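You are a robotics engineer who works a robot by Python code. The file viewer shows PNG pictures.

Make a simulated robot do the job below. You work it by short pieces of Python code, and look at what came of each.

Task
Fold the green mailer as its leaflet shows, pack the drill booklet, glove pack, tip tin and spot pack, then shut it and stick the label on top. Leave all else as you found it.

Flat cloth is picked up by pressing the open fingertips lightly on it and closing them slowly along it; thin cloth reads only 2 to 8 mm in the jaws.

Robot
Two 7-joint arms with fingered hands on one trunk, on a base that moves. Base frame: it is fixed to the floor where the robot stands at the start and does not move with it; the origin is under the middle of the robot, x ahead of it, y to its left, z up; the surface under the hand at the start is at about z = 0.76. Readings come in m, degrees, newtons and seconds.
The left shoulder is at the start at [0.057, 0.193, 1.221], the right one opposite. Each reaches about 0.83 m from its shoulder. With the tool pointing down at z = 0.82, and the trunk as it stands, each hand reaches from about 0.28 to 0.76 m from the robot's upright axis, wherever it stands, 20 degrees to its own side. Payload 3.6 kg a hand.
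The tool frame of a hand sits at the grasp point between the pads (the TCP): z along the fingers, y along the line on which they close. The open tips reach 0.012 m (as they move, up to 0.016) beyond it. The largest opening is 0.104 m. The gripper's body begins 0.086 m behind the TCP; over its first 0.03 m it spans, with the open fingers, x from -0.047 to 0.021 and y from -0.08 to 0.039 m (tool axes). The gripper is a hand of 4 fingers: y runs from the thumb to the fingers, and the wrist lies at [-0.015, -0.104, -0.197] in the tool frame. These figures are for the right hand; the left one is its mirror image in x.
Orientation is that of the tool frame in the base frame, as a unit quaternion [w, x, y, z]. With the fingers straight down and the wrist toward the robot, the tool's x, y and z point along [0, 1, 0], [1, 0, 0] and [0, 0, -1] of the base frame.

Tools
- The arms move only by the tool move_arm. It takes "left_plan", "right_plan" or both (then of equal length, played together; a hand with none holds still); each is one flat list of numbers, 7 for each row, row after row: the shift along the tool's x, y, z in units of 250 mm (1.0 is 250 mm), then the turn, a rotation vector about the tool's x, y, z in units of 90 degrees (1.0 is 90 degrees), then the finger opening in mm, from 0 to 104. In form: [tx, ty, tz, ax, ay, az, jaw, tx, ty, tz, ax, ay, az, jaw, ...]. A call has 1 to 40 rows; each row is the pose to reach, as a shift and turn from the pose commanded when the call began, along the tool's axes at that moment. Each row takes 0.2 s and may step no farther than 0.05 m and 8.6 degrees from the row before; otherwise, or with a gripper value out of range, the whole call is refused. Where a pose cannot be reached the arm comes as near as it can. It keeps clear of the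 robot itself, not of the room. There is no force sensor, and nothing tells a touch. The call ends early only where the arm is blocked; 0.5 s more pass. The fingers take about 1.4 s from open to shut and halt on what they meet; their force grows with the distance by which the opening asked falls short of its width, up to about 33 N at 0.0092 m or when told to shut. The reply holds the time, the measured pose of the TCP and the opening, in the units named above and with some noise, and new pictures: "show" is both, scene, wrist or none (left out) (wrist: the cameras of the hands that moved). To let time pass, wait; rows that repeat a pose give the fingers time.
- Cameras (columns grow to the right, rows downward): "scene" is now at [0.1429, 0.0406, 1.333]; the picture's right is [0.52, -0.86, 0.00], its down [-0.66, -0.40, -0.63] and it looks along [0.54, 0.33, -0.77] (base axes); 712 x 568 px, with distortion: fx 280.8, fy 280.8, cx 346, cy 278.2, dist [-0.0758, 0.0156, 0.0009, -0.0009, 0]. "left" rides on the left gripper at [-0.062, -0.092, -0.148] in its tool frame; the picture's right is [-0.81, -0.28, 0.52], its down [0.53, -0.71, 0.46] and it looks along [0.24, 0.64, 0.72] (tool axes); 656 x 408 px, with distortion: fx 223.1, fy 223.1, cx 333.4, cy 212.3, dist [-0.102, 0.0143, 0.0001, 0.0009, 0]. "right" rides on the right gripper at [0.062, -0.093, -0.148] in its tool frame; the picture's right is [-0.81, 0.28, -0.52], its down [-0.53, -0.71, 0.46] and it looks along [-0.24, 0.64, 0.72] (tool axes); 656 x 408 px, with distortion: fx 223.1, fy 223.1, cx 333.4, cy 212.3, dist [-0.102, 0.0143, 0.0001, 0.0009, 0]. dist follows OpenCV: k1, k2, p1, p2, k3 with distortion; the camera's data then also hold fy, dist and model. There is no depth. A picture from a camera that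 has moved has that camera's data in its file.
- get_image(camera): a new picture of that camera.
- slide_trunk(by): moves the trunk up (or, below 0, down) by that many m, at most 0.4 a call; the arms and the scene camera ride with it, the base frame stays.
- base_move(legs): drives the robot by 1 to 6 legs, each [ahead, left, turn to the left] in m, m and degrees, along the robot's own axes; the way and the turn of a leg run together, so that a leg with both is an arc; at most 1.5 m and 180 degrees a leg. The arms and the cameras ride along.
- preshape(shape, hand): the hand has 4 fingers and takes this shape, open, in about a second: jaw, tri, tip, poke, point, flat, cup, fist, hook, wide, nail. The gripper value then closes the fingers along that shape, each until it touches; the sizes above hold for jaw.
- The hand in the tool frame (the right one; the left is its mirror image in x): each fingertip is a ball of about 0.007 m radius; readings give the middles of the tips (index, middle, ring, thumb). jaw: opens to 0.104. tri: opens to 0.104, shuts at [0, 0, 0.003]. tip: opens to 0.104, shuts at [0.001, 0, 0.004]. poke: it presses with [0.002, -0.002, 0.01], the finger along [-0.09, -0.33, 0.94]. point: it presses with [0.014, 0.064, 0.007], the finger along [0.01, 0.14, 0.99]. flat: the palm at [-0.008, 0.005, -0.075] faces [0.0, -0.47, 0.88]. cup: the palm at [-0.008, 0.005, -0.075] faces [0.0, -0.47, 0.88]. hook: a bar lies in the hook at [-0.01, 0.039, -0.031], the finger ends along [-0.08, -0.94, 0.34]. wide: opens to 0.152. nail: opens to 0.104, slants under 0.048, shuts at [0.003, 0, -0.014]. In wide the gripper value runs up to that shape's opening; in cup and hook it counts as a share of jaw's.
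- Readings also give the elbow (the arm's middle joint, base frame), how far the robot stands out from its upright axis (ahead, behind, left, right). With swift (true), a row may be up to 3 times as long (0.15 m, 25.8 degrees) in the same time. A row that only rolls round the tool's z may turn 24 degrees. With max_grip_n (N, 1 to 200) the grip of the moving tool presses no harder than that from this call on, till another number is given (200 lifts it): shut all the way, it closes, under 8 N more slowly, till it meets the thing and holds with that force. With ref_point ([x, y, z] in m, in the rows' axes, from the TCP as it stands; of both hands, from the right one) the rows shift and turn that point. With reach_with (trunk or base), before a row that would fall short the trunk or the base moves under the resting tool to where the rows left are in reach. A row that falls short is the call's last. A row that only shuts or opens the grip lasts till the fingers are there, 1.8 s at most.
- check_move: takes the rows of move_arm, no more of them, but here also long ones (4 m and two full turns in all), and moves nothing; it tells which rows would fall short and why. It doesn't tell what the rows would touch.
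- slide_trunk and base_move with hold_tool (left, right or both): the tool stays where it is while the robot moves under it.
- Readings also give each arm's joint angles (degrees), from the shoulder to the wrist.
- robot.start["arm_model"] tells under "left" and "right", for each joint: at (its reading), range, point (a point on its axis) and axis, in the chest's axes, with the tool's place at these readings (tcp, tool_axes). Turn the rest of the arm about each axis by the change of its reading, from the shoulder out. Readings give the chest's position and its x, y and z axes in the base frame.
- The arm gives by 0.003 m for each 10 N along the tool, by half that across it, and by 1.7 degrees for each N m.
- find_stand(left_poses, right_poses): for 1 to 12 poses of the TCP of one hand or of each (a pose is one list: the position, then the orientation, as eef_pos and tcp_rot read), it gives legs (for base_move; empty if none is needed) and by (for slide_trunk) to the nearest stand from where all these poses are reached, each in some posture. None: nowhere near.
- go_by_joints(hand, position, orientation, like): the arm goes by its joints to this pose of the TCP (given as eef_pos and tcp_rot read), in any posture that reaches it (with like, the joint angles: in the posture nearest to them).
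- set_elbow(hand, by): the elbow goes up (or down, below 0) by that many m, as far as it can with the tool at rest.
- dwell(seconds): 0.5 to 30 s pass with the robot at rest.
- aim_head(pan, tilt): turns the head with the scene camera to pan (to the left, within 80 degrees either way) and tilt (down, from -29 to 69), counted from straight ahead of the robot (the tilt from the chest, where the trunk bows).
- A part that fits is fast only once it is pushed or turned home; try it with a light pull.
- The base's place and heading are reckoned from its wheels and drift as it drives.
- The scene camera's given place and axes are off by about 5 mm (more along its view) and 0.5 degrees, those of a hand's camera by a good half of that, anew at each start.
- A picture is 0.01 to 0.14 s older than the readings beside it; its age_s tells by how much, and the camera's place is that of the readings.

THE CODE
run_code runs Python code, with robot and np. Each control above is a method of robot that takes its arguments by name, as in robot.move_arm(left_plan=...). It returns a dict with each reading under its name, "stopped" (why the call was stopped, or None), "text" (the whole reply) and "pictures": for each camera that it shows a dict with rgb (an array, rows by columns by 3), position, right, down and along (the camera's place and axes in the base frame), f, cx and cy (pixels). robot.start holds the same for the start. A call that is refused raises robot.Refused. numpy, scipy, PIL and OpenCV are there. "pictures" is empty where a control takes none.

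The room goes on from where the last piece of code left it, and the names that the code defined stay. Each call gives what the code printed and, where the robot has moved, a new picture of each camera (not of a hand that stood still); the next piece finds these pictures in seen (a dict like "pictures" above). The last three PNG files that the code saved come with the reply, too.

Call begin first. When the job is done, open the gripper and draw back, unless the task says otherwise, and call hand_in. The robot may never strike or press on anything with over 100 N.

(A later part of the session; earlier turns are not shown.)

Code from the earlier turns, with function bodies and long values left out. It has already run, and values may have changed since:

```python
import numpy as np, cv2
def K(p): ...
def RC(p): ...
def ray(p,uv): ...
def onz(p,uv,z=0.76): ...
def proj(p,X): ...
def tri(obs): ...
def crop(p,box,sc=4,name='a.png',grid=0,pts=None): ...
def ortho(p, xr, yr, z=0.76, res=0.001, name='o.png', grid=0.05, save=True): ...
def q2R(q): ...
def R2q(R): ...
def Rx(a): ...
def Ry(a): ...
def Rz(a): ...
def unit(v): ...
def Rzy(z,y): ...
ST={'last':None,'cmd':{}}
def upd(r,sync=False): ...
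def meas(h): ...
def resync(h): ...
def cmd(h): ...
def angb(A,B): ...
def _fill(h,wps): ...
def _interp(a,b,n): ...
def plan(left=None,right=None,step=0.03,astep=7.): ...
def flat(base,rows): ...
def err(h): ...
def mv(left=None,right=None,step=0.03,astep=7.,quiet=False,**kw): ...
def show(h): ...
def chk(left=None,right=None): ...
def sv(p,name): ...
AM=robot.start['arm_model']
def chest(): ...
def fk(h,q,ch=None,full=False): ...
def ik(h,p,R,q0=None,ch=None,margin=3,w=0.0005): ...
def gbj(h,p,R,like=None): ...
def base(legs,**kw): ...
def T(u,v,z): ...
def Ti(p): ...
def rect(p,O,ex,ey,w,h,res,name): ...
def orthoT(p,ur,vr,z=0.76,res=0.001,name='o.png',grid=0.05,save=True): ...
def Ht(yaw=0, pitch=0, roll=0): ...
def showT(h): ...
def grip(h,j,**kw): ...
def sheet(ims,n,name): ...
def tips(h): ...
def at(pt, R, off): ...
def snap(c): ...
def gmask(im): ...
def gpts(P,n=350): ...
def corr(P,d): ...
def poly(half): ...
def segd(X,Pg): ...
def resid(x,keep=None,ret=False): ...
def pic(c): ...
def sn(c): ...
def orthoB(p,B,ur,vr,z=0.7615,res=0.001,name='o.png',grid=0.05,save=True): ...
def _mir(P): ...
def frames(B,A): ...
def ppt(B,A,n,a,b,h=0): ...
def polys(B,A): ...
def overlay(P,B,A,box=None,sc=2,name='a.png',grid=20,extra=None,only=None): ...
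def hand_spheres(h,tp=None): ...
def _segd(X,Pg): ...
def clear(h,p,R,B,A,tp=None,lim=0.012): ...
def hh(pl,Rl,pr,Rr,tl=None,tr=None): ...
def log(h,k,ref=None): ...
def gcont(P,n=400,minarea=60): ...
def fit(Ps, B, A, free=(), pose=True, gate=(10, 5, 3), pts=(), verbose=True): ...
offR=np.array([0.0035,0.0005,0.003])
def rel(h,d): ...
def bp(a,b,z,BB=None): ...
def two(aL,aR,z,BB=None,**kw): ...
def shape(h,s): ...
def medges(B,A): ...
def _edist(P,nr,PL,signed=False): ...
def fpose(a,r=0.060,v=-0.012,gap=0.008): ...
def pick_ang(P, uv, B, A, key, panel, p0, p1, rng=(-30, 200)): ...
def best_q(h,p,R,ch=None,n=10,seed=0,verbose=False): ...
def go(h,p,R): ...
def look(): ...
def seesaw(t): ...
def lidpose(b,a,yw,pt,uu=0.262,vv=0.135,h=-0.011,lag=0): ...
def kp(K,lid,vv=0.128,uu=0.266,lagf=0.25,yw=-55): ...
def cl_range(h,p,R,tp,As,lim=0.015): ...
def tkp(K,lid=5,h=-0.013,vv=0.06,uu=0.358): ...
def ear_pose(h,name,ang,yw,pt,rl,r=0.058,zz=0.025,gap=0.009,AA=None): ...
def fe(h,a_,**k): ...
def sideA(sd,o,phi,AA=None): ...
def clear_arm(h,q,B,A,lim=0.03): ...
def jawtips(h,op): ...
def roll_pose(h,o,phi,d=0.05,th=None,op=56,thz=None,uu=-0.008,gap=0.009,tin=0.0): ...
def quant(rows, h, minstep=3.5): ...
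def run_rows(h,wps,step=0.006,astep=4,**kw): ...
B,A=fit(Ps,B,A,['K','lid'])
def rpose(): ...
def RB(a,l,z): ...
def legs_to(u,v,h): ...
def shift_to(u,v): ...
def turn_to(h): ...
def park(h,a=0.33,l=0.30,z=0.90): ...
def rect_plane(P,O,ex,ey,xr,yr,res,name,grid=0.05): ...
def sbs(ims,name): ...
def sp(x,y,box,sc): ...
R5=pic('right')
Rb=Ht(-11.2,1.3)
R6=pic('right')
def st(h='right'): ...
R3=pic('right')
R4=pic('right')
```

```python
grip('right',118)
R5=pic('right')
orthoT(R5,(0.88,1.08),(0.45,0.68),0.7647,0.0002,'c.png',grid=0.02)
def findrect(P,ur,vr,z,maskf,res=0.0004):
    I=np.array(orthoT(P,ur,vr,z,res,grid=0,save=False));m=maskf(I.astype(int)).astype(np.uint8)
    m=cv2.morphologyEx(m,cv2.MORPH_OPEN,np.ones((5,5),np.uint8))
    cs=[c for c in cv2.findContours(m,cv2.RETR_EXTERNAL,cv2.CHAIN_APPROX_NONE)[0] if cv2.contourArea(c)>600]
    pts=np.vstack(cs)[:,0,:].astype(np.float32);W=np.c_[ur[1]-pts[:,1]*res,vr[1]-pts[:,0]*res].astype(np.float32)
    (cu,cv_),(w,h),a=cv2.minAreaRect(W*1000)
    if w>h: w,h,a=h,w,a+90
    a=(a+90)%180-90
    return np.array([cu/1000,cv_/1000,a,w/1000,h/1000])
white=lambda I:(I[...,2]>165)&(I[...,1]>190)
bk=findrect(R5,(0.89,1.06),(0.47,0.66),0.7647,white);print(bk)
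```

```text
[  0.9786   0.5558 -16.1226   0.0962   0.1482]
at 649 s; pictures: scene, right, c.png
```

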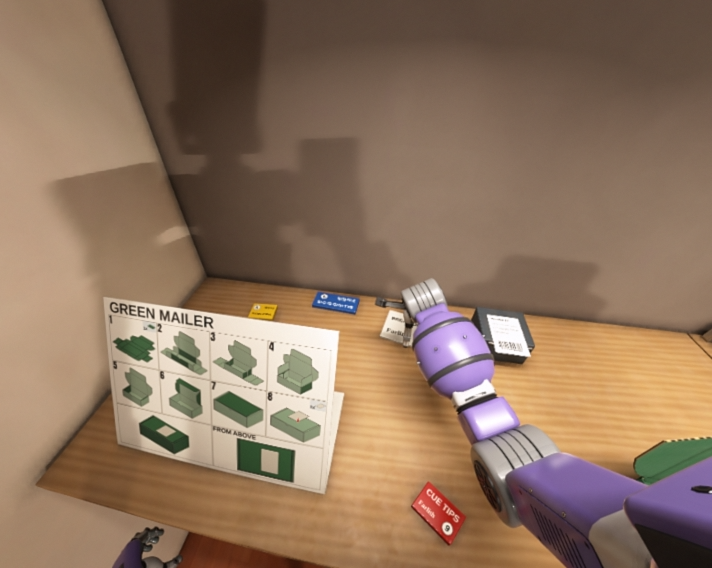

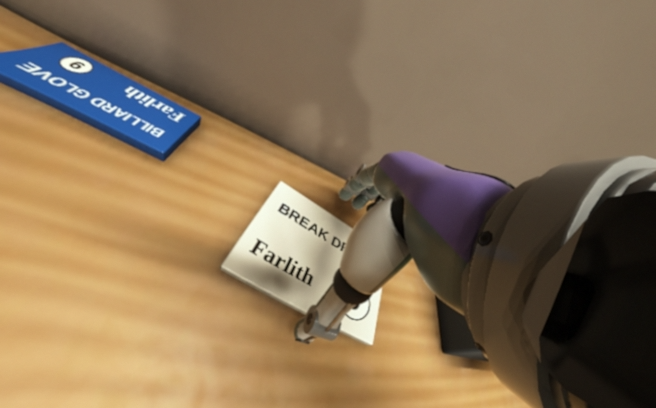

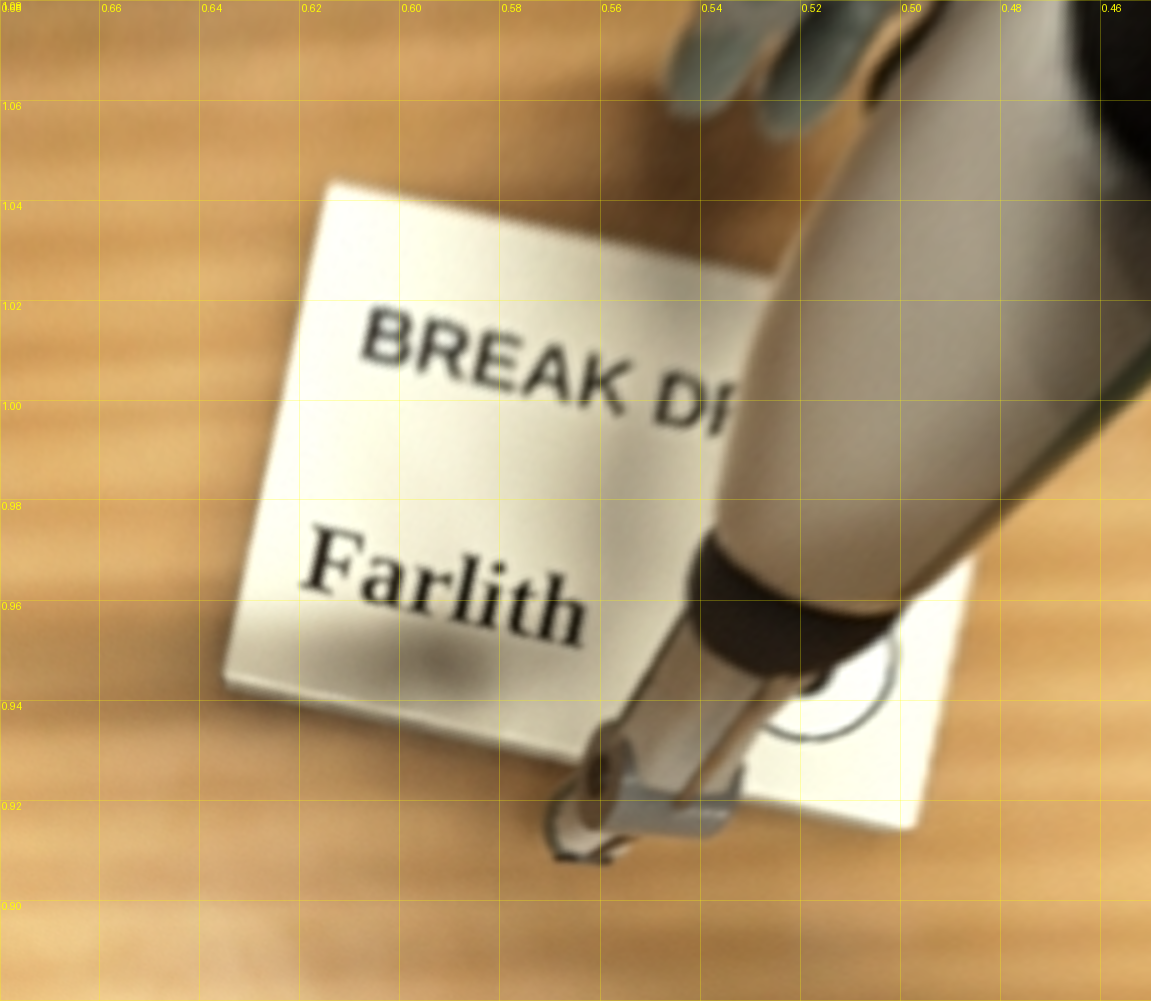

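```python
Rb=Ht(-12.2,1.8)
grip('right',108)
r=mv(right=[(T(0.979,0.558,0.7700),Rb,None)],step=0.004,quiet=True);st()
grip('right',0,max_grip_n=4);st()
upd(robot.dwell(seconds=0.5));st()
R3=pic('right')
r=mv(right=[(T(0.979,0.558,0.786),Rb,None)],step=0.008,quiet=True);st()
R4=pic('right')
sbs([crop(R3,(180,120,420,390),3,'b.png',grid=10),crop(R4,(180,120,420,390),3,'b.png',grid=10)],'b.png')
```

```text
op 0.1093 err [0.4 0.5 0.1] tipz [0.7706 0.769  0.773  0.7671] y [ 0.0602  0.0604  0.0613 -0.0615] z [ 0.0015  0.003  -0.001   0.001 ]
op 0.0968 err [-0.8  1.7  1.7] tipz [0.7693 0.7693 0.7739 0.7678] y [ 0.0546  0.0525  0.0496 -0.0594] z [ 0.0042  0.0041 -0.0007  0.0019]
op 0.0974 err [-0.6  1.6  2.2] tipz [0.7691 0.7712 0.7742 0.7681] y [ 0.0521  0.0528  0.047  -0.0594] z [ 0.0051  0.0029 -0.0004  0.0019]
op 0.0922 err [-1.8  1.5  1.1] tipz [0.7828 0.7846 0.7878 0.7817] y [ 0.0488  0.0482  0.0455 -0.0502] z [0.0061 0.0042 0.0008 0.0036]
at 654 s; pictures: scene, right, b.png
```

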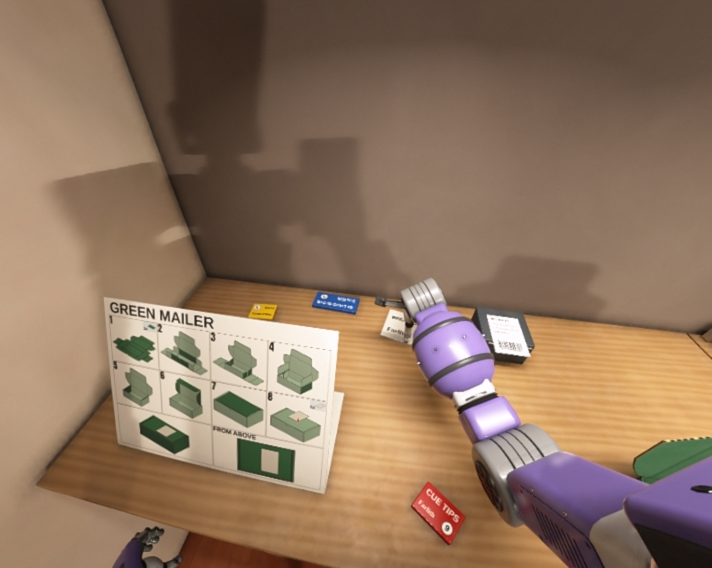

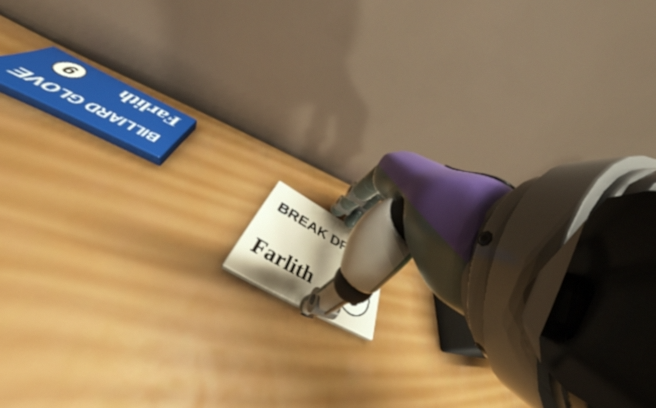

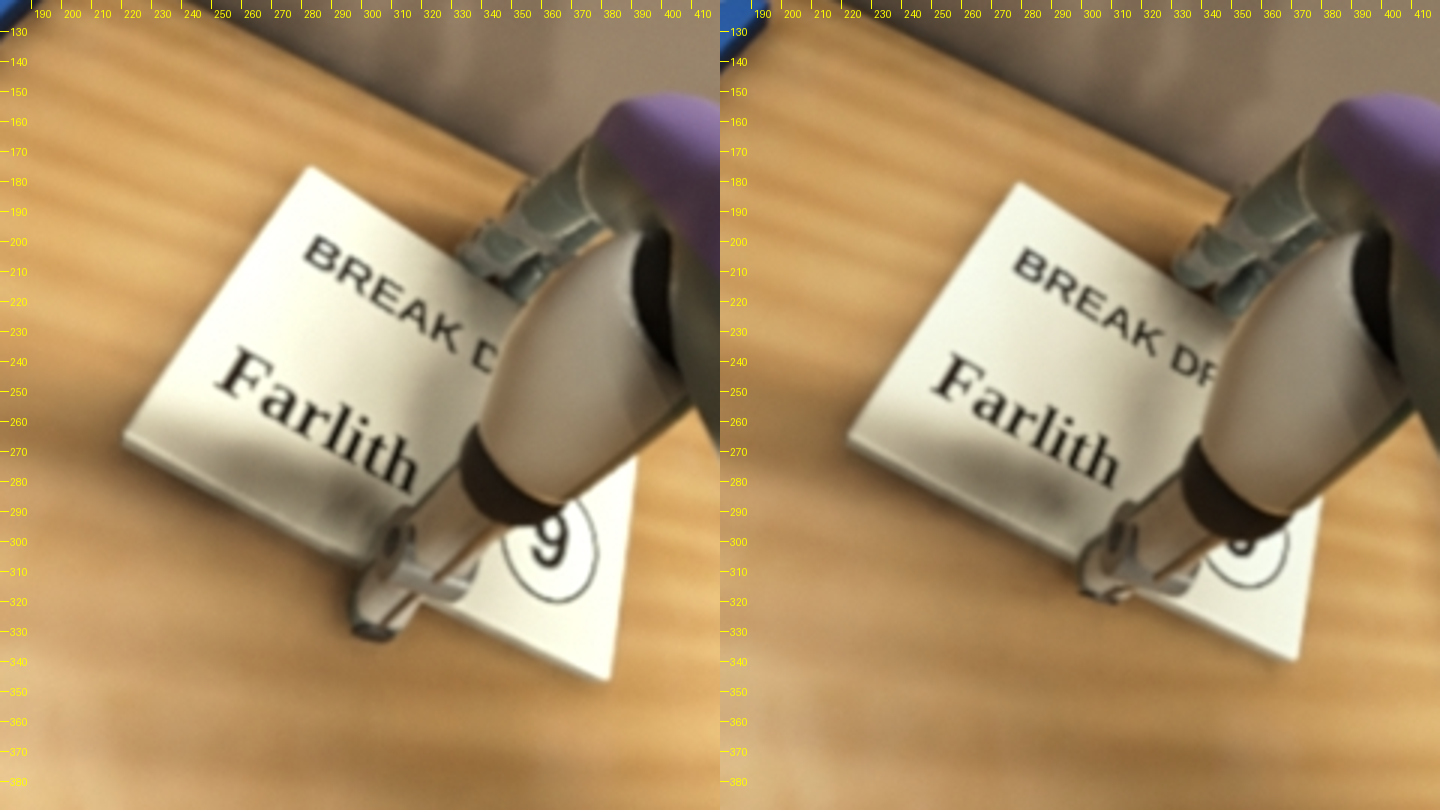

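```python
grip('right',112)
Rb=Ht(-12.2,1.0)
r=mv(right=[(T(0.980,0.558,0.7690),Rb,None)],step=0.004,quiet=True);st()
grip('right',102,max_grip_n=4);st()
r=mv(right=[(T(0.94,0.562,0.7695),Ht(-5,1.0),None)],step=0.01,astep=3,quiet=True);st()
R4=pic('right')
crop(R4,(180,120,420,390),3,'b.png',grid=10)
```

```text
op 0.1122 err [-2.   2.2  3. ] tipz [0.7723 0.7716 0.7747 0.772 ] y [ 0.063   0.0626  0.0635 -0.0636] z [ 0.0008  0.0016 -0.0014 -0.0011]
op 0.0954 err [-0.8  2.3  3.2] tipz [0.7683 0.7683 0.7733 0.769 ] y [ 0.0543  0.0538  0.0526 -0.058 ] z [ 0.0047  0.0048 -0.0002  0.0023]
op 0.0992 err [-1.   1.2  1.2] tipz [0.7671 0.7679 0.7714 0.7672] y [ 0.0549  0.0551  0.0511 -0.058 ] z [0.0047 0.004  0.0005 0.0023]
at 662 s; pictures: scene, right, b.png
```

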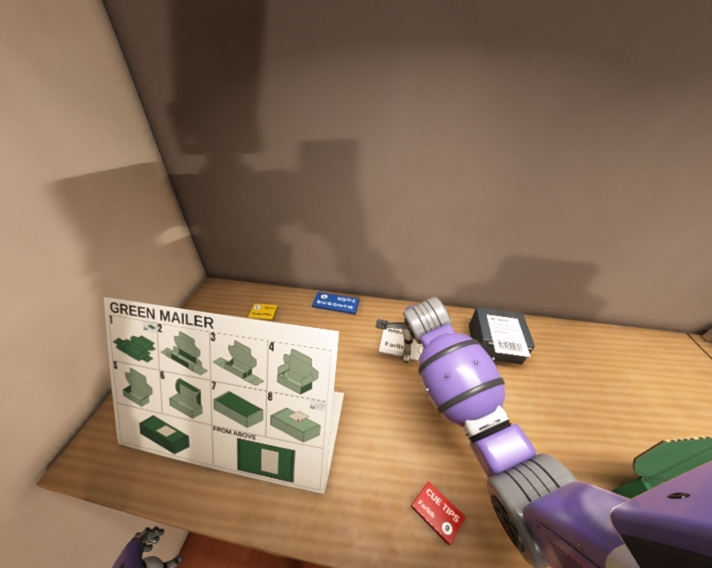

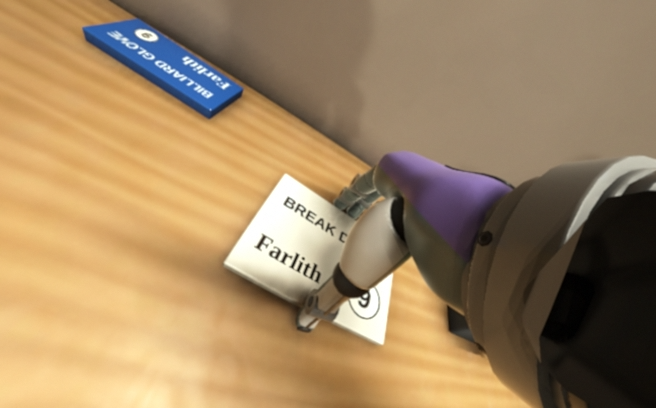

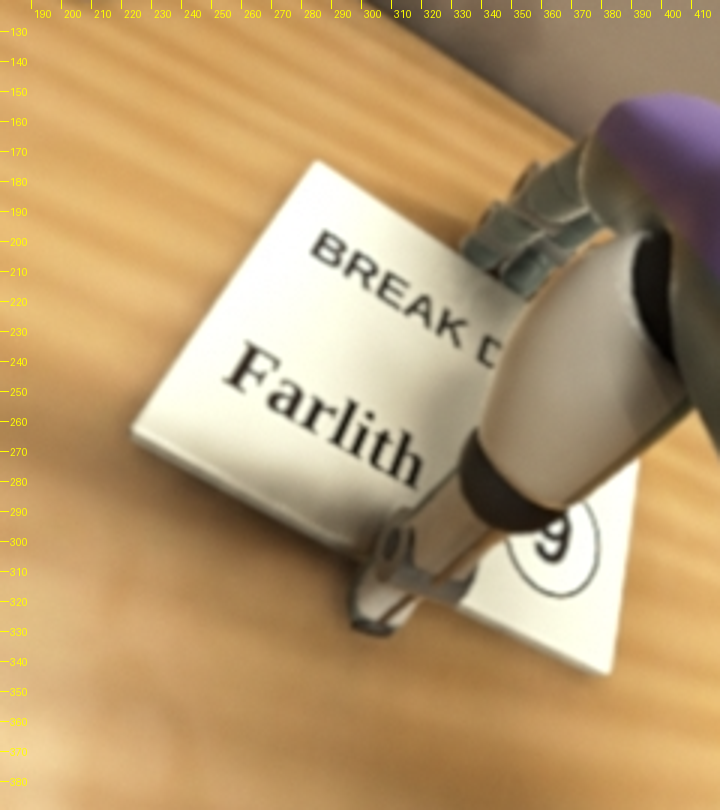

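```python
print(AM['right']['range'])
def qnow(h): return np.array(ST['last'][h+'_joint angles'])
for (u,v,y) in ((0.87,0.55,15),(0.80,0.50,32),(0.74,0.44,35)):
    p=T(u,v,0.7695);R=Ht(y,1.0)
    q,e,a=ik('right',p,R);c=clear_arm('right',q,B,A,0.04);print(np.round(q),round(e,4),c,clear('right',p,R,B,A,lim=0.04).keys() if False else '',np.round(Ti(fk('right',q,None,True)[2][3]),3))
    if e>0.003 or any(v_<20 for v_ in c.values()): break
    r=mv(right=[(p,R,None)],step=0.015,astep=4,quiet=True);st();print(qnow('right'),Ti(np.array(r['right_elbow'])))
    if r.get('bad') or r['right_opening']<0.09: break
```

```text
[[-66.0, 170.0], [-23.0, 147.0], [-147.0, 147.0], [2.0, 144.0], [-164.0, 164.0], [-115.0, 115.0], [-172.0, 172.0]]
[ 24.  24.  -6. 104.  11. -65.  22.] 0.0 {}  [0.528 0.35  0.936]
op 0.0954 err [-1.6 -0.1  2.7] tipz [0.7687 0.7695 0.773  0.7687] y [ 0.0549  0.0551  0.0511 -0.058 ] z [0.0047 0.004  0.0005 0.0023]
[ 23.5  22.7  -4.8 104.5   9.6 -66.2  21.2] [0.5256 0.3553 0.9318]
[  6.  36.   0. 115.  29. -55.   8.] 0.0 {}  [0.481 0.262 0.973]
op 0.0978 err [-1.7  0.7  3. ] tipz [0.769  0.7696 0.7735 0.769 ] y [ 0.0549  0.0551  0.052  -0.058 ] z [0.0047 0.004  0.0001 0.0023]
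[  5.4  36.1   0.4 115.6  29.  -55.6   8.6] [0.4798 0.2614 0.9746]
[-15.  40.  12. 122.  38. -46.   2.] 0.0 {'fL': 36}  [0.421 0.212 1.02 ]
op 0.0997 err [-2.5  3.   2. ] tipz [0.7681 0.7688 0.7726 0.7678] y [ 0.0549  0.0551  0.052  -0.058 ] z [0.0047 0.004  0.0001 0.0023]
[-15.5  41.   11.2 122.3  36.3 -45.    4.3] [0.4228 0.2101 1.0222]
at 666 s; pictures: scene, right
```

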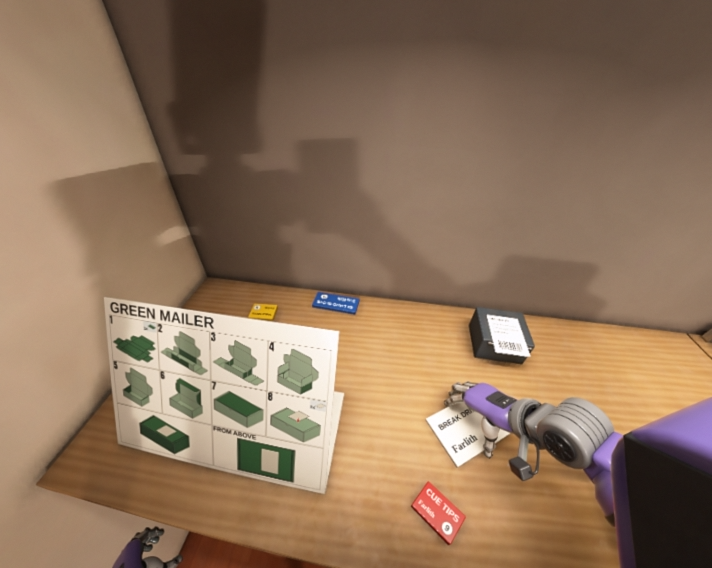

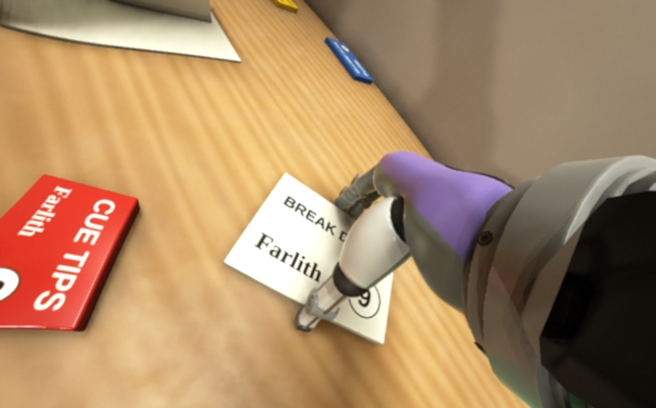

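```python
for (u,v,y) in ((0.69,0.405,28),(0.65,0.375,12)):
    p=T(u,v,0.7700);R=Ht(y,1.0)
    q,e,a=ik('right',p,R);c=clear_arm('right',q,B,A,0.05);ch_={k:v_ for k,v_ in clear('right',p,R,B,A,lim=0.04).items() if 'table' not in k}
    print(np.round(q),round(e,4),c,ch_,np.round(Ti(fk('right',q,None,True)[2][3]),3))
    if e>0.003 or any(v_<20 for v_ in list(c.values())+list(ch_.values())): break
    r=mv(right=[(p,R,None)],step=0.012,astep=4,quiet=True);st();print(qnow('right'),Ti(np.array(r['right_elbow'])))
    if r.get('bad') or r['right_opening']<0.09: break
```

```text
[-29.  33.  19. 127.  33. -41.   5.] 0.0 {'fL': 48} {} [0.355 0.211 1.042]
op 0.0955 err [0.4 2.1 1.7] tipz [0.7683 0.7689 0.7727 0.7681] y [ 0.0549  0.0551  0.052  -0.058 ] z [0.0047 0.004  0.0001 0.0023]
[-28.8  33.8  18.8 127.7  32.4 -41.1   6. ] [0.3565 0.209  1.0442]
[-34.  18.  24. 132.  23. -42.  12.] 0.0 {} {} [0.28  0.256 1.041]
op 0.0956 err [-2.  -0.1  1.4] tipz [0.7679 0.7687 0.7728 0.7677] y [ 0.0549  0.0551  0.0516 -0.0579] z [ 0.0047  0.004  -0.0001  0.0024]
[-34.8  17.5  23.6 132.9  21.7 -42.1  12. ] [0.2769 0.2547 1.0424]
at 669 s; pictures: scene, right
```

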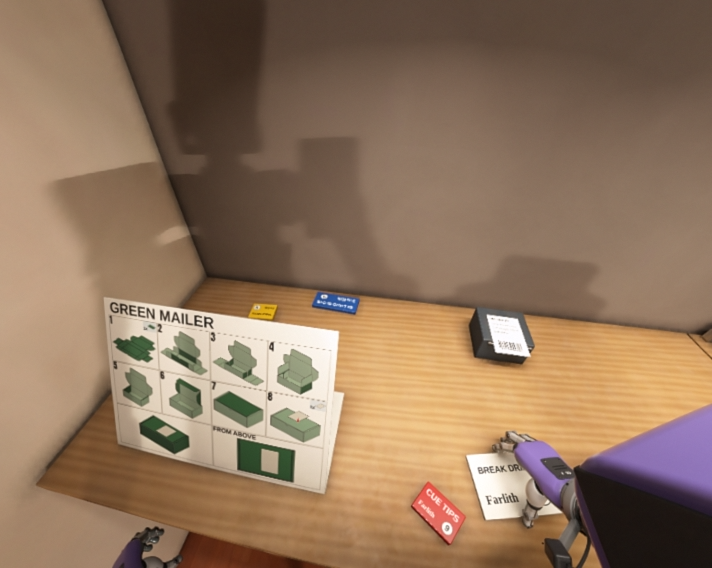

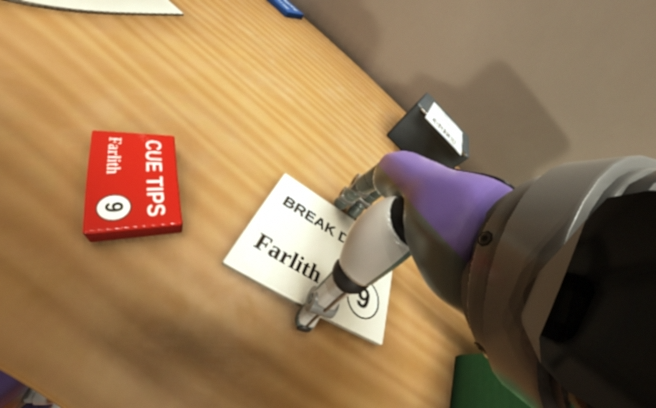

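```python
grip('right',118)
r=mv(right=[(T(0.65,0.375,0.80),None,None),(T(0.78,0.48,0.86),Ht(20,10),None)],step=0.02)
def chest_at(u,v,h,dz=0):
    c,C=chest();u0,v0,h0=rpose();o=T(u0,v0,0);Rr=Rz(h-h0)
    return T(u,v,dz)+Rr@(c-o),Rr@C
# leaflet: board + strut + foot as point cloud (T frame)
vs=np.linspace(0.703,1.135,30)
LEAF=np.array([(0.584+(0.735-0.584)*t,v,0.76+(1.025-0.76)*t) for t in np.linspace(0,1,20) for v in vs]+[(0.72,v,z) for z in np.linspace(0.76,0.98,12) for v in vs]+[(u,v,0.761) for u in np.linspace(0.584,0.772,12) for v in vs])
def armsph(h,q,ch=None):
    P,R,pts,_=fk(h,q,ch,True)
    t=np.linspace(0,1,12);C=pts[5]+(pts[3]-pts[5])*t[:,None];rr=np.interp(t,[0,.2,.35,.65,.8,1],[.05,.045,.065,.065,.045,.058])
    C2=pts[3]+(pts[1]-pts[3])*np.linspace(0,1,8)[:,None]
    nm,Ch,rh=hand_spheres(h)
    return ['fore']*12+['upper']*8+nm,Ti(np.vstack([C,C2,P+Ch@R.T])),np.r_[rr,[0.06]*8,rh]
def envclear(h,q,ch=None):
    nm,C,r=armsph(h,q,ch)
    d=np.linalg.norm(C[:,None]-LEAF,axis=2).min(1)-r;i=d.argmin()
    w=1.095-C[:,0]-r;j=w.argmin();l=1.21-C[:,1]-r
    return dict(leaf=(nm[i],round(d[i]*1000)),wall=(nm[j],round(w[j]*1000)),lwall=round(l.min()*1000))
for q in ([-5,12,0,35,4,0,55],[-12,12,0,35,4,0,55],[-10,14,0,25,4,0,55]):
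    P,R,pts,_=fk('left',q,None,True);u0,v0,h0=rpose()
    f=lambda X:np.round(Rz(-h0)@(Ti(X)-[u0,v0,0]),3)
    print(q,'tcp',f(P),'wrist',f(pts[5]),'elbow',f(pts[3]))
def sols(h,p,R,ch,n=12):
    rs=np.random.RandomState(1);out=[]
    for i in range(n):
        q0=np.array([rs.uniform(0,90),rs.uniform(0,70),rs.uniform(-80,20),rs.uniform(30,100),rs.uniform(-60,60),rs.uniform(-70,0),rs.uniform(-60,90)])
        q,e,a=ik(h,p,R,q0,ch)
        if e<0.002 and a<0.5: out.append(q)
    return sorted(out,key=lambda q:q[1])
for stand in ((0.35,0.68,45,0),(0.35,0.72,45,0),(0.35,0.62,45,-0.03)):
    ch=chest_at(*stand);print('STAND',stand)
    for nm,p,R in (('blue',T(1.04,0.772,0.77),Ht(-3,8)),('yel0',T(0.975,0.972,0.77),Ht(5,0)),('yel95',T(0.975,0.972,0.77),Ht(95,0))):
        S=sols('right',p,R,ch,8)
        for q in S[::3]: print(nm,np.round(q),np.round(Ti(fk('right',q,ch,True)[2][3]),3),envclear('right',q,ch))
        if not S: print(nm,'none')
```

```text
right p [0.5666 0.72   0.8598] err mm [-0.9  1.2 -0.2] 0.4deg open 0.1131 J [-4.6, 28.1, 13.8, 136.1, 19.2, -63.4, 17.4] t 677.1
[-5, 12, 0, 35, 4, 0, 55] tcp [-0.033  0.31   0.432] wrist [-0.053  0.309  0.654] elbow [-0.061  0.257  0.939]
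[-12, 12, 0, 35, 4, 0, 55] tcp [-0.129  0.31   0.448] wrist [-0.121  0.309  0.672] elbow [-0.094  0.256  0.956]
[-10, 14, 0, 25, 4, 0, 55] tcp [-0.187  0.345  0.458] wrist [-0.149  0.333  0.678] elbow [-0.084  0.267  0.952]
STAND (0.35, 0.68, 45, 0)
blue [ 46.  -3.  32.  79. -29. -54.  21.] [0.629 0.687 0.944] {'leaf': ('fore', -52), 'wall': ('f2', -18), 'lwall': 342}
blue [ 41.  33. -16.  79.  -4. -66.  64.] [0.718 0.547 0.976] {'leaf': ('fore', 37), 'wall': ('f2', -18), 'lwall': 342}
blue [ 54.  48. -49.  79.  10. -65.  86.] [0.775 0.523 1.04 ] {'leaf': ('fore', 61), 'wall': ('f2', -18), 'lwall': 342}
yel0 [ 62.  -9.  17.  54. -40. -59.  39.] [0.649 0.766 0.998] {'leaf': ('fore', -52), 'wall': ('f2', 43), 'lwall': 157}
yel0 [ 65.  14. -35.  54.  -1. -68.  66.] [0.728 0.701 1.011] {'leaf': ('upper', -57), 'wall': ('f2', 43), 'lwall': 157}
yel0 [ 72.  20. -56.  54.  13. -67.  76.] [0.756 0.692 1.037] {'leaf': ('upper', -34), 'wall': ('f2', 43), 'lwall': 157}
yel95 none
STAND (0.35, 0.72, 45, 0)
blue [ 42.   0.  33.  83. -23. -56.  18.] [0.627 0.698 0.934] {'leaf': ('fore', -55), 'wall': ('f2', -18), 'lwall': 342}
blue [ 35.  38. -14.  83.  -0. -64.  65.] [0.716 0.55  0.983] {'leaf': ('fore', 36), 'wall': ('f2', -18), 'lwall': 342}
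blue [ 48.  54. -46.  83.  11. -63.  87.] [0.771 0.529 1.049] {'leaf': ('fore', 56), 'wall': ('f2', -18), 'lwall': 342}
yel0 [ 56. -11.  22.  65. -38. -60.  30.] [0.628 0.792 0.978] {'leaf': ('fore', -58), 'wall': ('f2', 43), 'lwall': 157}
yel0 [ 58.  19. -32.  65.  -0. -71.  64.] [0.728 0.698 0.993] {'leaf': ('upper', -49), 'wall': ('f2', 43), 'lwall': 157}
yel0 [ 70.  30. -60.  65.  17. -69.  80.] [0.774 0.685 1.038] {'leaf': ('upper', -15), 'wall': ('f2', 43), 'lwall': 157}
yel95 [ 70.  10.  21.  36.  28. -72. -79.] [0.744 0.749 1.033] {'leaf': ('upper', -48), 'wall': ('fore', 46), 'lwall': 161}
yel95 [ 70.  24. -26.  36.  70. -61. -68.] [0.773 0.706 1.045] {'leaf': ('upper', -17), 'wall': ('fore', 46), 'lwall': 161}
yel95 [ 75.  29. -49.  36.  91. -54. -67.] [0.787 0.696 1.062] {'leaf': ('upper', 4), 'wall': ('fore', 46), 'lwall': 161}
STAND (0.35, 0.62, 45, -0.03)
blue [ 52.  -5.  26.  75. -36. -59.  28.] [0.641 0.655 0.931] {'leaf': ('fore', -45), 'wall': ('f2', -18), 'lwall': 342}
blue [ 49.  26. -17.  75.  -8. -71.  62.] [0.726 0.539 0.95 ] {'leaf': ('fore', 43), 'wall': ('f2', -18), 'lwall': 342}
blue [ 63.  42. -53.  75.  11. -71.  84.] [0.786 0.51  1.015] {'leaf': ('fore', 72), 'wall': ('f2', -18), 'lwall': 342}
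yel0 [ 74.  -8.   8.  34. -39. -59.  51.] [0.683 0.735 1.02 ] {'leaf': ('fore', -45), 'wall': ('f2', 43), 'lwall': 157}
yel0 [ 78.   5. -41.  34.   1. -64.  67.] [0.725 0.707 1.031] {'leaf': ('upper', -47), 'wall': ('f2', 43), 'lwall': 157}
yel0 [ 82.   9. -60.  34.  17. -63.  74.] [0.739 0.703 1.045] {'leaf': ('upper', -39), 'wall': ('f2', 43), 'lwall': 157}
yel95 none
at 677 s; pictures: scene, right
```

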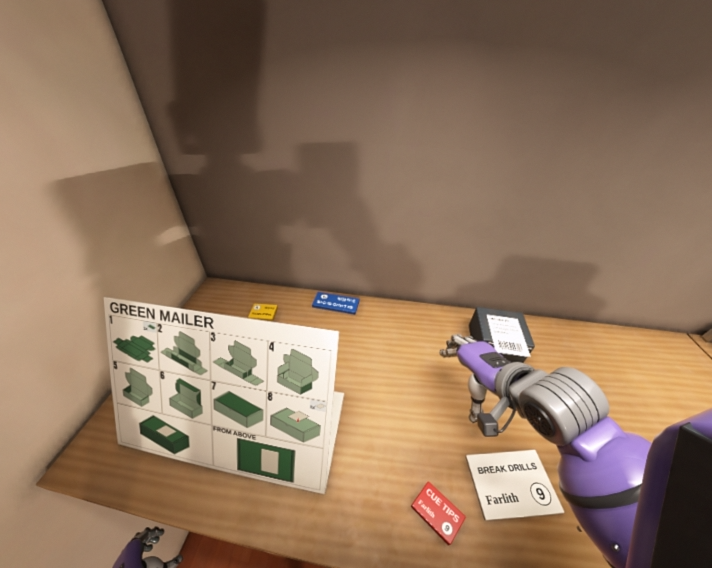

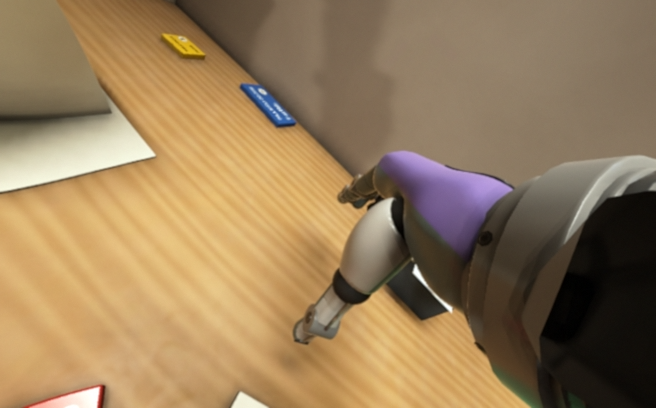

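```python
import time;t0=time.time()
def sols(h,p,R,ch,q2s=(15,30,45,60,75)):
    out=[]
    for q2 in q2s:
        q,e,a=ik(h,p,R,np.array([30+q2*0.6,q2,20-q2*1.2,80,10,-65,45+q2*0.5]),ch)
        if e<0.002 and a<0.5: out.append(q)
    return out
for stand in ((0.34,0.80,50,0),(0.34,0.86,50,0),(0.33,0.86,60,0),(0.33,0.86,35,0)):
    ch=chest_at(*stand);print('STAND',stand)
    for nm,p,R in (('blue',T(1.04,0.772,0.77),Ht(-3,8)),('yel0',T(0.975,0.972,0.77),Ht(5,0)),('yel25',T(0.975,0.972,0.77),Ht(25,0))):
        S=sols('right',p,R,ch,(30,50,70))
        for q in S: print(nm,np.round(q),np.round(Ti(fk('right',q,ch,True)[2][3]),3),envclear('right',q,ch)['leaf'])
        if not S: print(nm,'none')
print(time.time()-t0)
```

```text
STAND (0.34, 0.8, 50, 0)
blue [ 15.  45.   5.  88.   7. -57.  62.] [0.694 0.576 1.001] ('fore', 14)
blue [ 32.  72. -43.  88.  15. -51.  99.] [0.774 0.564 1.111] ('fore', 47)
blue [ 53.  76. -70.  88.  16. -50. 108.] [0.791 0.576 1.137] ('fore', 55)
yel0 [ 42.  33. -19.  83.   4. -73.  61.] [0.721 0.701 0.978] ('upper', -57)
yel0 [ 51.  45. -41.  83.  15. -70.  77.] [0.766 0.685 1.025] ('upper', -29)
yel0 [ 64.  52. -65.  83.  24. -66.  89.] [0.797 0.688 1.069] ('upper', 10)
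yel25 [ 40.  40. -21.  85.  18. -60.  44.] [0.735 0.669 0.995] ('upper', -22)
yel25 [ 50.  52. -45.  85.  25. -55.  61.] [0.777 0.658 1.046] ('upper', -1)
yel25 [ 65.  57. -69.  85.  28. -50.  73.] [0.803 0.665 1.087] ('upper', 31)
STAND (0.34, 0.86, 50, 0)
blue [  5.  44.  16.  89.  11. -52.  55.] [0.671 0.607 1.005] ('fore', -11)
blue [ 29.  81. -50.  89.  13. -43. 111.] [0.776 0.605 1.153] ('fore', 46)
blue [ 51.  83. -75.  89.  12. -42. 116.] [0.784 0.614 1.165] ('fore', 51)
yel0 [ 32.  40. -13.  91.   9. -71.  61.] [0.715 0.705 0.984] ('upper', -55)
yel0 [ 43.  55. -40.  91.  19. -67.  80.] [0.769 0.69  1.047] ('upper', -17)
yel0 [ 60.  62. -66.  91.  24. -62.  93.] [0.798 0.698 1.092] ('fore', 28)
yel25 [ 29.  48. -16.  91.  23. -57.  45.] [0.732 0.674 1.012] ('fore', -31)
yel25 [ 44.  62. -45.  91.  27. -49.  65.] [0.779 0.668 1.076] ('upper', 14)
yel25 [ 61.  67. -70.  91.  27. -45.  77.] [0.801 0.679 1.112] ('fore', 38)
STAND (0.33, 0.86, 60, 0)
blue [ -6.  38.  35.  88.  14. -49.  49.] [0.656 0.631 1.003] ('fore', -28)
blue [ 33.  91. -72.  88.   5. -36. 138.] [0.804 0.669 1.203] ('fore', 67)
blue [ 50.  91. -89.  88.   5. -36. 137.] [0.803 0.667 1.202] ('fore', 67)
yel0 [ 16.  43.   4.  95.  11. -69.  62.] [0.714 0.707 0.995] ('upper', -53)
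yel0 [ 34.  71. -42.  95.  24. -59.  96.] [0.799 0.707 1.11 ] ('fore', 31)
yel0 [ 55.  75. -70.  95.  26. -56. 104.] [0.814 0.722 1.138] ('fore', 46)
yel25 [ 10.  47.   7.  94.  24. -55.  42.] [0.719 0.683 1.012] ('fore', -45)
yel25 [ 35.  78. -49.  94.  25. -40.  84.] [0.805 0.696 1.139] ('fore', 47)
yel25 [ 55.  80. -74.  94.  24. -38.  91.] [0.814 0.708 1.156] ('fore', 56)
STAND (0.33, 0.86, 35, 0)
blue [ 35.  43. -14.  79.  10. -53.  54.] [0.67  0.607 1.001] ('fore', -12)
blue [ 45.  56. -41.  79.  15. -49.  74.] [0.706 0.585 1.054] ('fore', 5)
blue [ 60.  62. -66.  79.  18. -46.  87.] [0.731 0.585 1.094] ('fore', 17)
yel0 [ 51.  25. -27.  76.   4. -69.  53.] [0.685 0.728 0.978] ('fore', -44)
yel0 [ 59.  34. -47.  76.  14. -66.  66.] [0.722 0.705 1.015] ('upper', -53)
yel0 [ 70.  40. -68.  76.  23. -63.  78.] [0.751 0.7   1.055] ('upper', -26)
yel25 [ 50.  31. -29.  77.  20. -58.  33.] [0.695 0.698 0.99 ] ('fore', -47)
yel25 [ 59.  40. -50.  77.  27. -53.  47.] [0.729 0.679 1.03 ] ('fore', -43)
yel25 [ 71.  45. -71.  77.  31. -48.  59.] [0.755 0.677 1.068] ('upper', -5)
12.277385473251343
at 677 s; pictures: none, as the robot has not moved
```

```python
P,R,pts,_=fk('left',[0,11,0,38,4,0,55],None,True)
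print(Ti(P),Ti(pts[5]),Ti(pts[3]))
print(chk(left=[(P,R,None)]))
r=mv(left=[(P,R,20)],step=0.03)
print(r['stands out'])
upd(robot.aim_head(pan=35,tilt=69))
S2=pic('scene');L2=pic('left')
crop(S2,(0,0,712,568),2,'a.png',grid=50)
orthoT(S2,(-0.1,0.8),(0.3,1.3),0.0,0.001,'c.png',grid=0.1)
```

```text
[0.2483 0.8953 0.4292] [0.2014 0.8777 0.6472] [0.1774 0.8153 0.9288]
every row is in reach
left fingertips at the last pose, as now bent (base frame): [[-0.071, 0.96, 0.412], [-0.088, 0.958, 0.41], [-0.106, 0.958, 0.412], [-0.072, 0.889, 0.439]]
left p [-0.074   0.925   0.4281] err mm [ 0.5 -1.1 -1.1] 0.4deg open 0.0205 J [0.5, 11.3, -0.8, 36.8, 6.1, 0.9, 53.6] t 679.6
[0.45, 0.26, 0.378, 0.414]
at 681 s; pictures: scene, left, a.png, c.png
```

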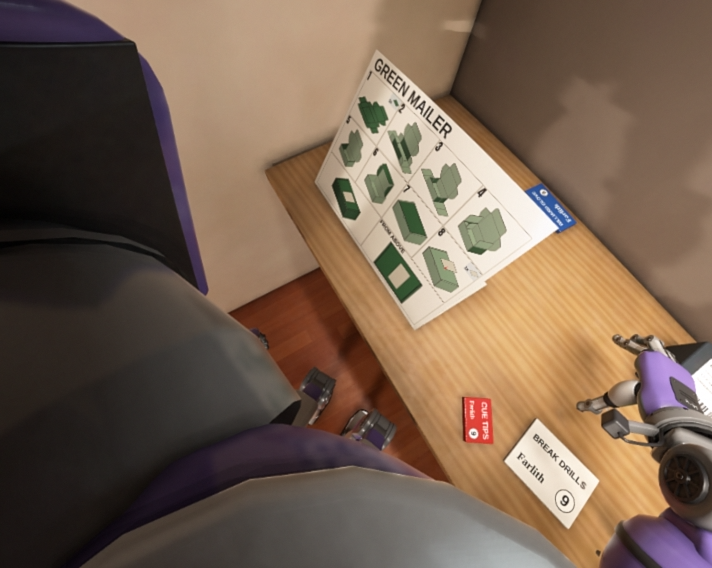

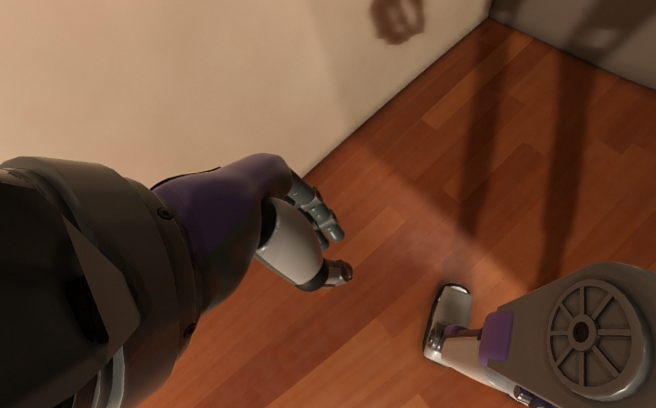

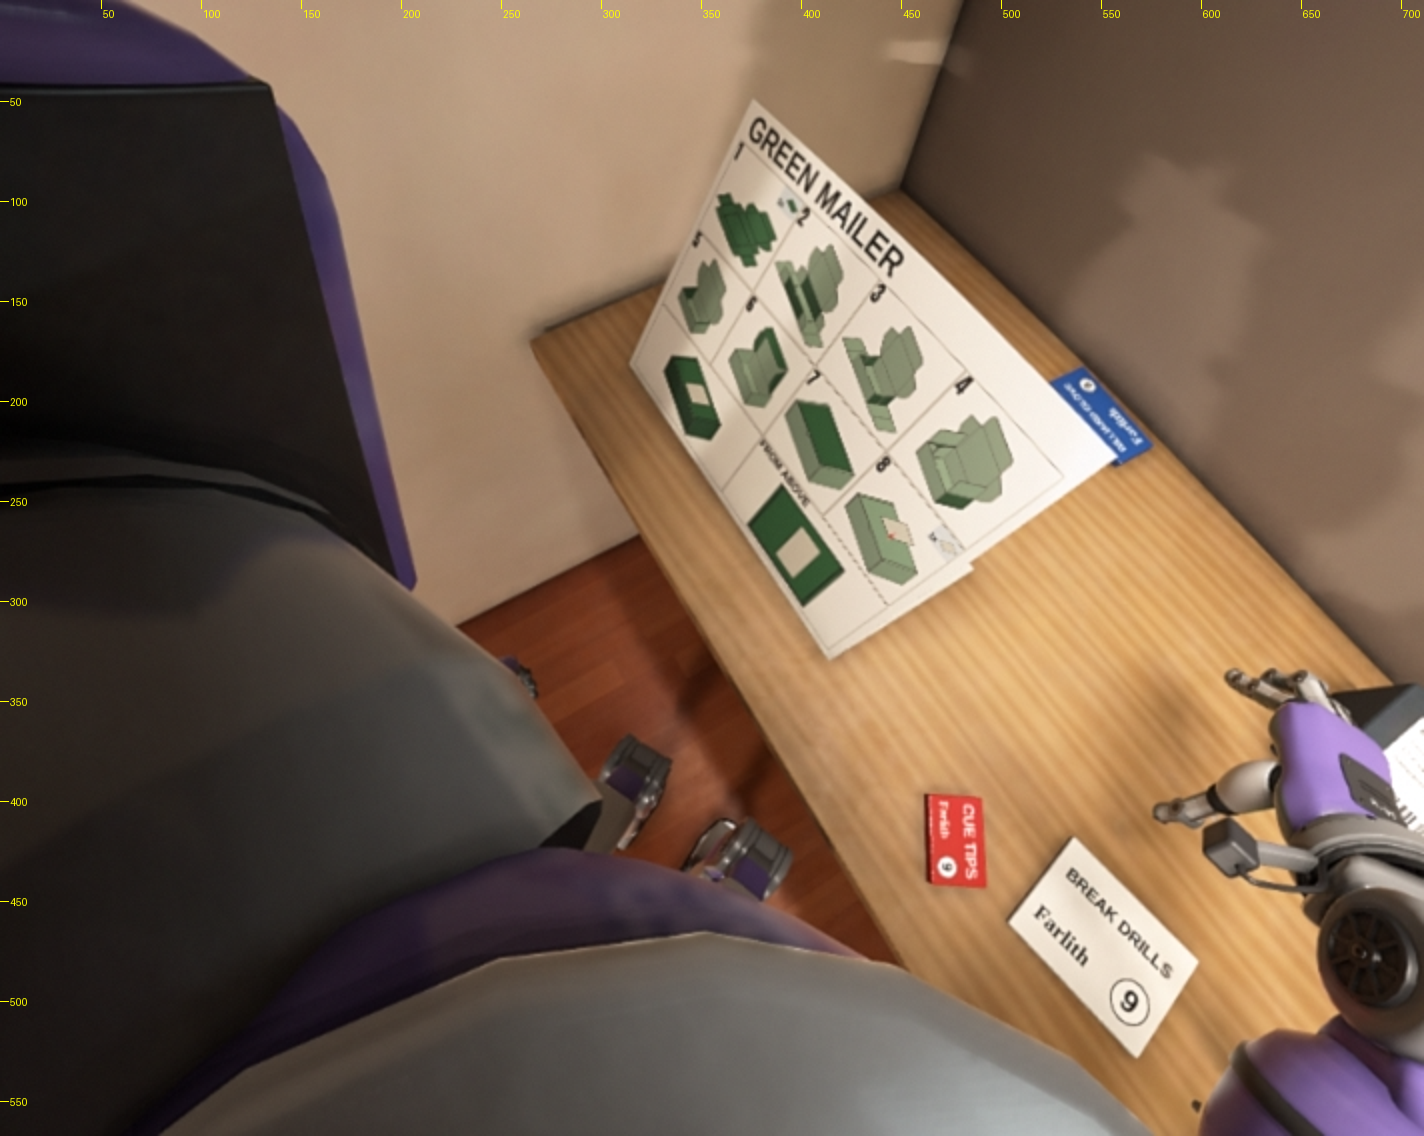

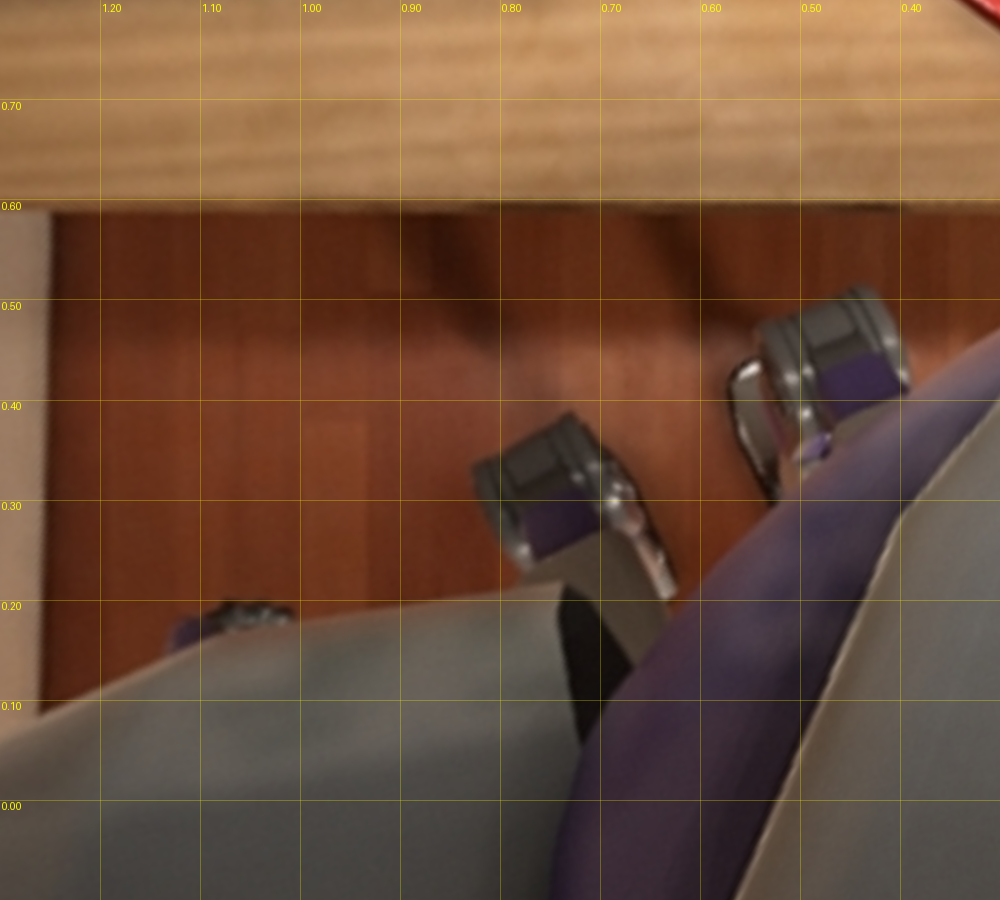

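```python
upd(robot.aim_head(pan=-25,tilt=40))
shape('right','poke')
p=T(0.93,0.56,0.88);R=Ht(22,30)
q,e,a=ik('right',p,R);print(np.round(q),e,Ti(fk('right',q,None,True)[2][3]),envclear('right',q),clear_arm('right',q,B,A,0.1))
r=mv(right=[(p,R,None)]);q=qnow('right');print(Ti(np.array(r['right_elbow'])))
ch=chest_at(0.335,0.63,42)
q2,e,a=ik('right',p,R,q,ch);print(np.round(q2),e,Ti(fk('right',q2,ch,True)[2][3]),envclear('right',q2,ch))
print(offR,ST['last']['right_fingertips'])
for yaw in (15,25):
    R=Ht(yaw,35);p=at((1.083,0.773,0.769),R,offR)
    for q in sols('right',p,R,ch,(20,40,60)): print(yaw,np.round(q),np.round(Ti(fk('right',q,ch,True)[2][3]),3),envclear('right',q,ch))
```

```text
[ 20.  23.   4. 112.  13. -42.  12.] 3.1746419054299676e-07 [0.5105 0.3441 0.9339] {'leaf': ('cam', 123), 'wall': ('f2p', 141), 'lwall': 625} {'fL': 77}
right p [0.6795 0.8464 0.8808] err mm [-1.4  0.9  0.8] 0.1deg open 0.0 J [19.9, 23.5, 2.6, 112.1, 11.9, -42.1, 13.3] t 686.6
[0.5109 0.3418 0.9336]
[ -8.  22.  31. 122.  20. -35.  15.] 2.96360801466985e-07 [0.5046 0.3433 0.967 ] {'leaf': ('cam', 123), 'wall': ('f2p', 141), 'lwall': 625}
[0.0035 0.0005 0.003 ] [[0.002, 0.0011, 0.0031], [-0.0093, -0.0043, -0.0464], [-0.0251, -0.007, -0.0552], [0.0062, -0.0031, -0.0411]]
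15 [ 43.  20.  -9.  59. -49. -24.  77.] [0.672 0.537 0.956] {'leaf': ('fore', 40), 'wall': ('f2p', -3), 'lwall': 397}
15 [ 49.  32. -37.  59. -42. -35.  98.] [0.715 0.507 0.988] {'leaf': ('fore', 64), 'wall': ('f2p', -3), 'lwall': 397}
15 [ 58.  39. -60.  59. -35. -42. 111.] [0.745 0.502 1.019] {'leaf': ('fore', 75), 'wall': ('f2p', -3), 'lwall': 397}
25 [ 42.  19.   1.  59. -21. -10.  40.] [0.667 0.534 0.952] {'leaf': ('fore', 56), 'wall': ('f2p', -8), 'lwall': 429}
25 [ 43.  24.  -9.  59. -37. -13.  67.] [0.681 0.516 0.961] {'leaf': ('fore', 68), 'wall': ('f2p', -8), 'lwall': 429}
25 [ 55.  41. -55.  59. -45. -28. 115.] [0.743 0.485 1.019] {'leaf': ('fore', 98), 'wall': ('f2p', -8), 'lwall': 429}
at 687 s; pictures: scene, right
```

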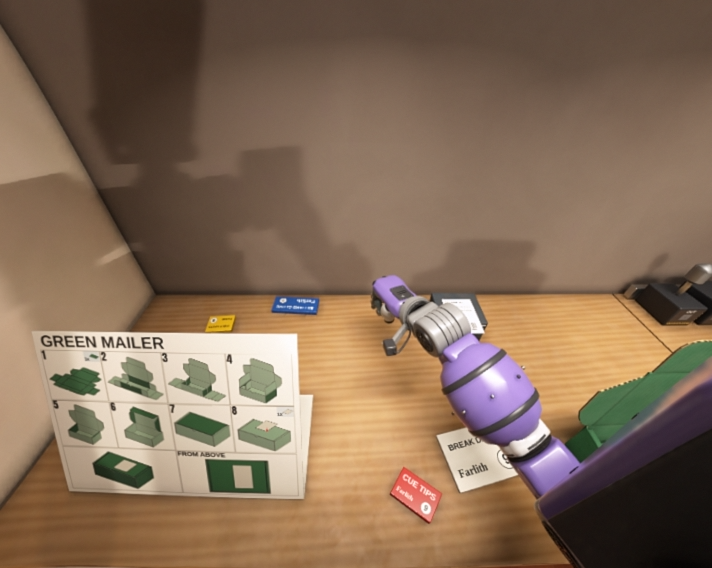

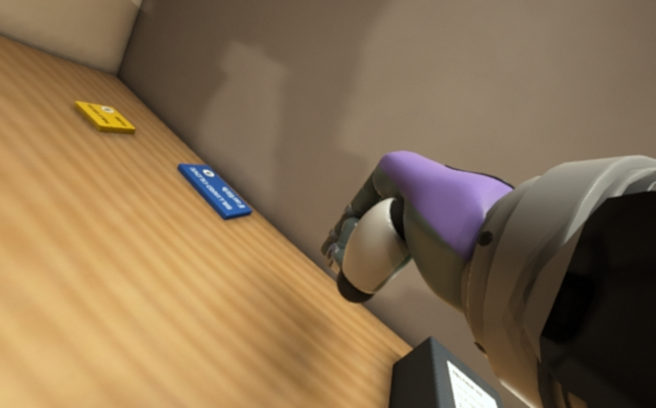

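```python
d,dh=legs_to(0.335,0.63,42)
r=base([[d[0],d[1],0]],hold_tool='right');print(rpose(),Ti(np.array(r['right_elbow'])))
r=base([[0,0,float(42-rpose()[2])]],hold_tool='right');print(rpose(),Ti(np.array(r['right_elbow'])),qnow('right'))
upd(robot.aim_head(pan=-35,tilt=40))
S3=pic('scene')
orthoT(S3,(0.45,1.12),(0.2,1.15),0.765,0.0007,'c.png')
```

```text
None [0.0975, 0.7066, 44.7] [0.536, 0.26, 0.378, 0.403]
[ 0.3344  0.6301 24.6   ] [0.5112 0.339  0.9418]
None [0.0993, 0.707, 62.3] [0.417, 0.26, 0.378, 0.49]
[ 0.3362  0.6298 42.2   ] [0.5044 0.3341 0.9708] [ -8.8  23.9  29.9 122.6  17.7 -34.5  18.2]
at 692 s; pictures: scene, right, left, c.png
```

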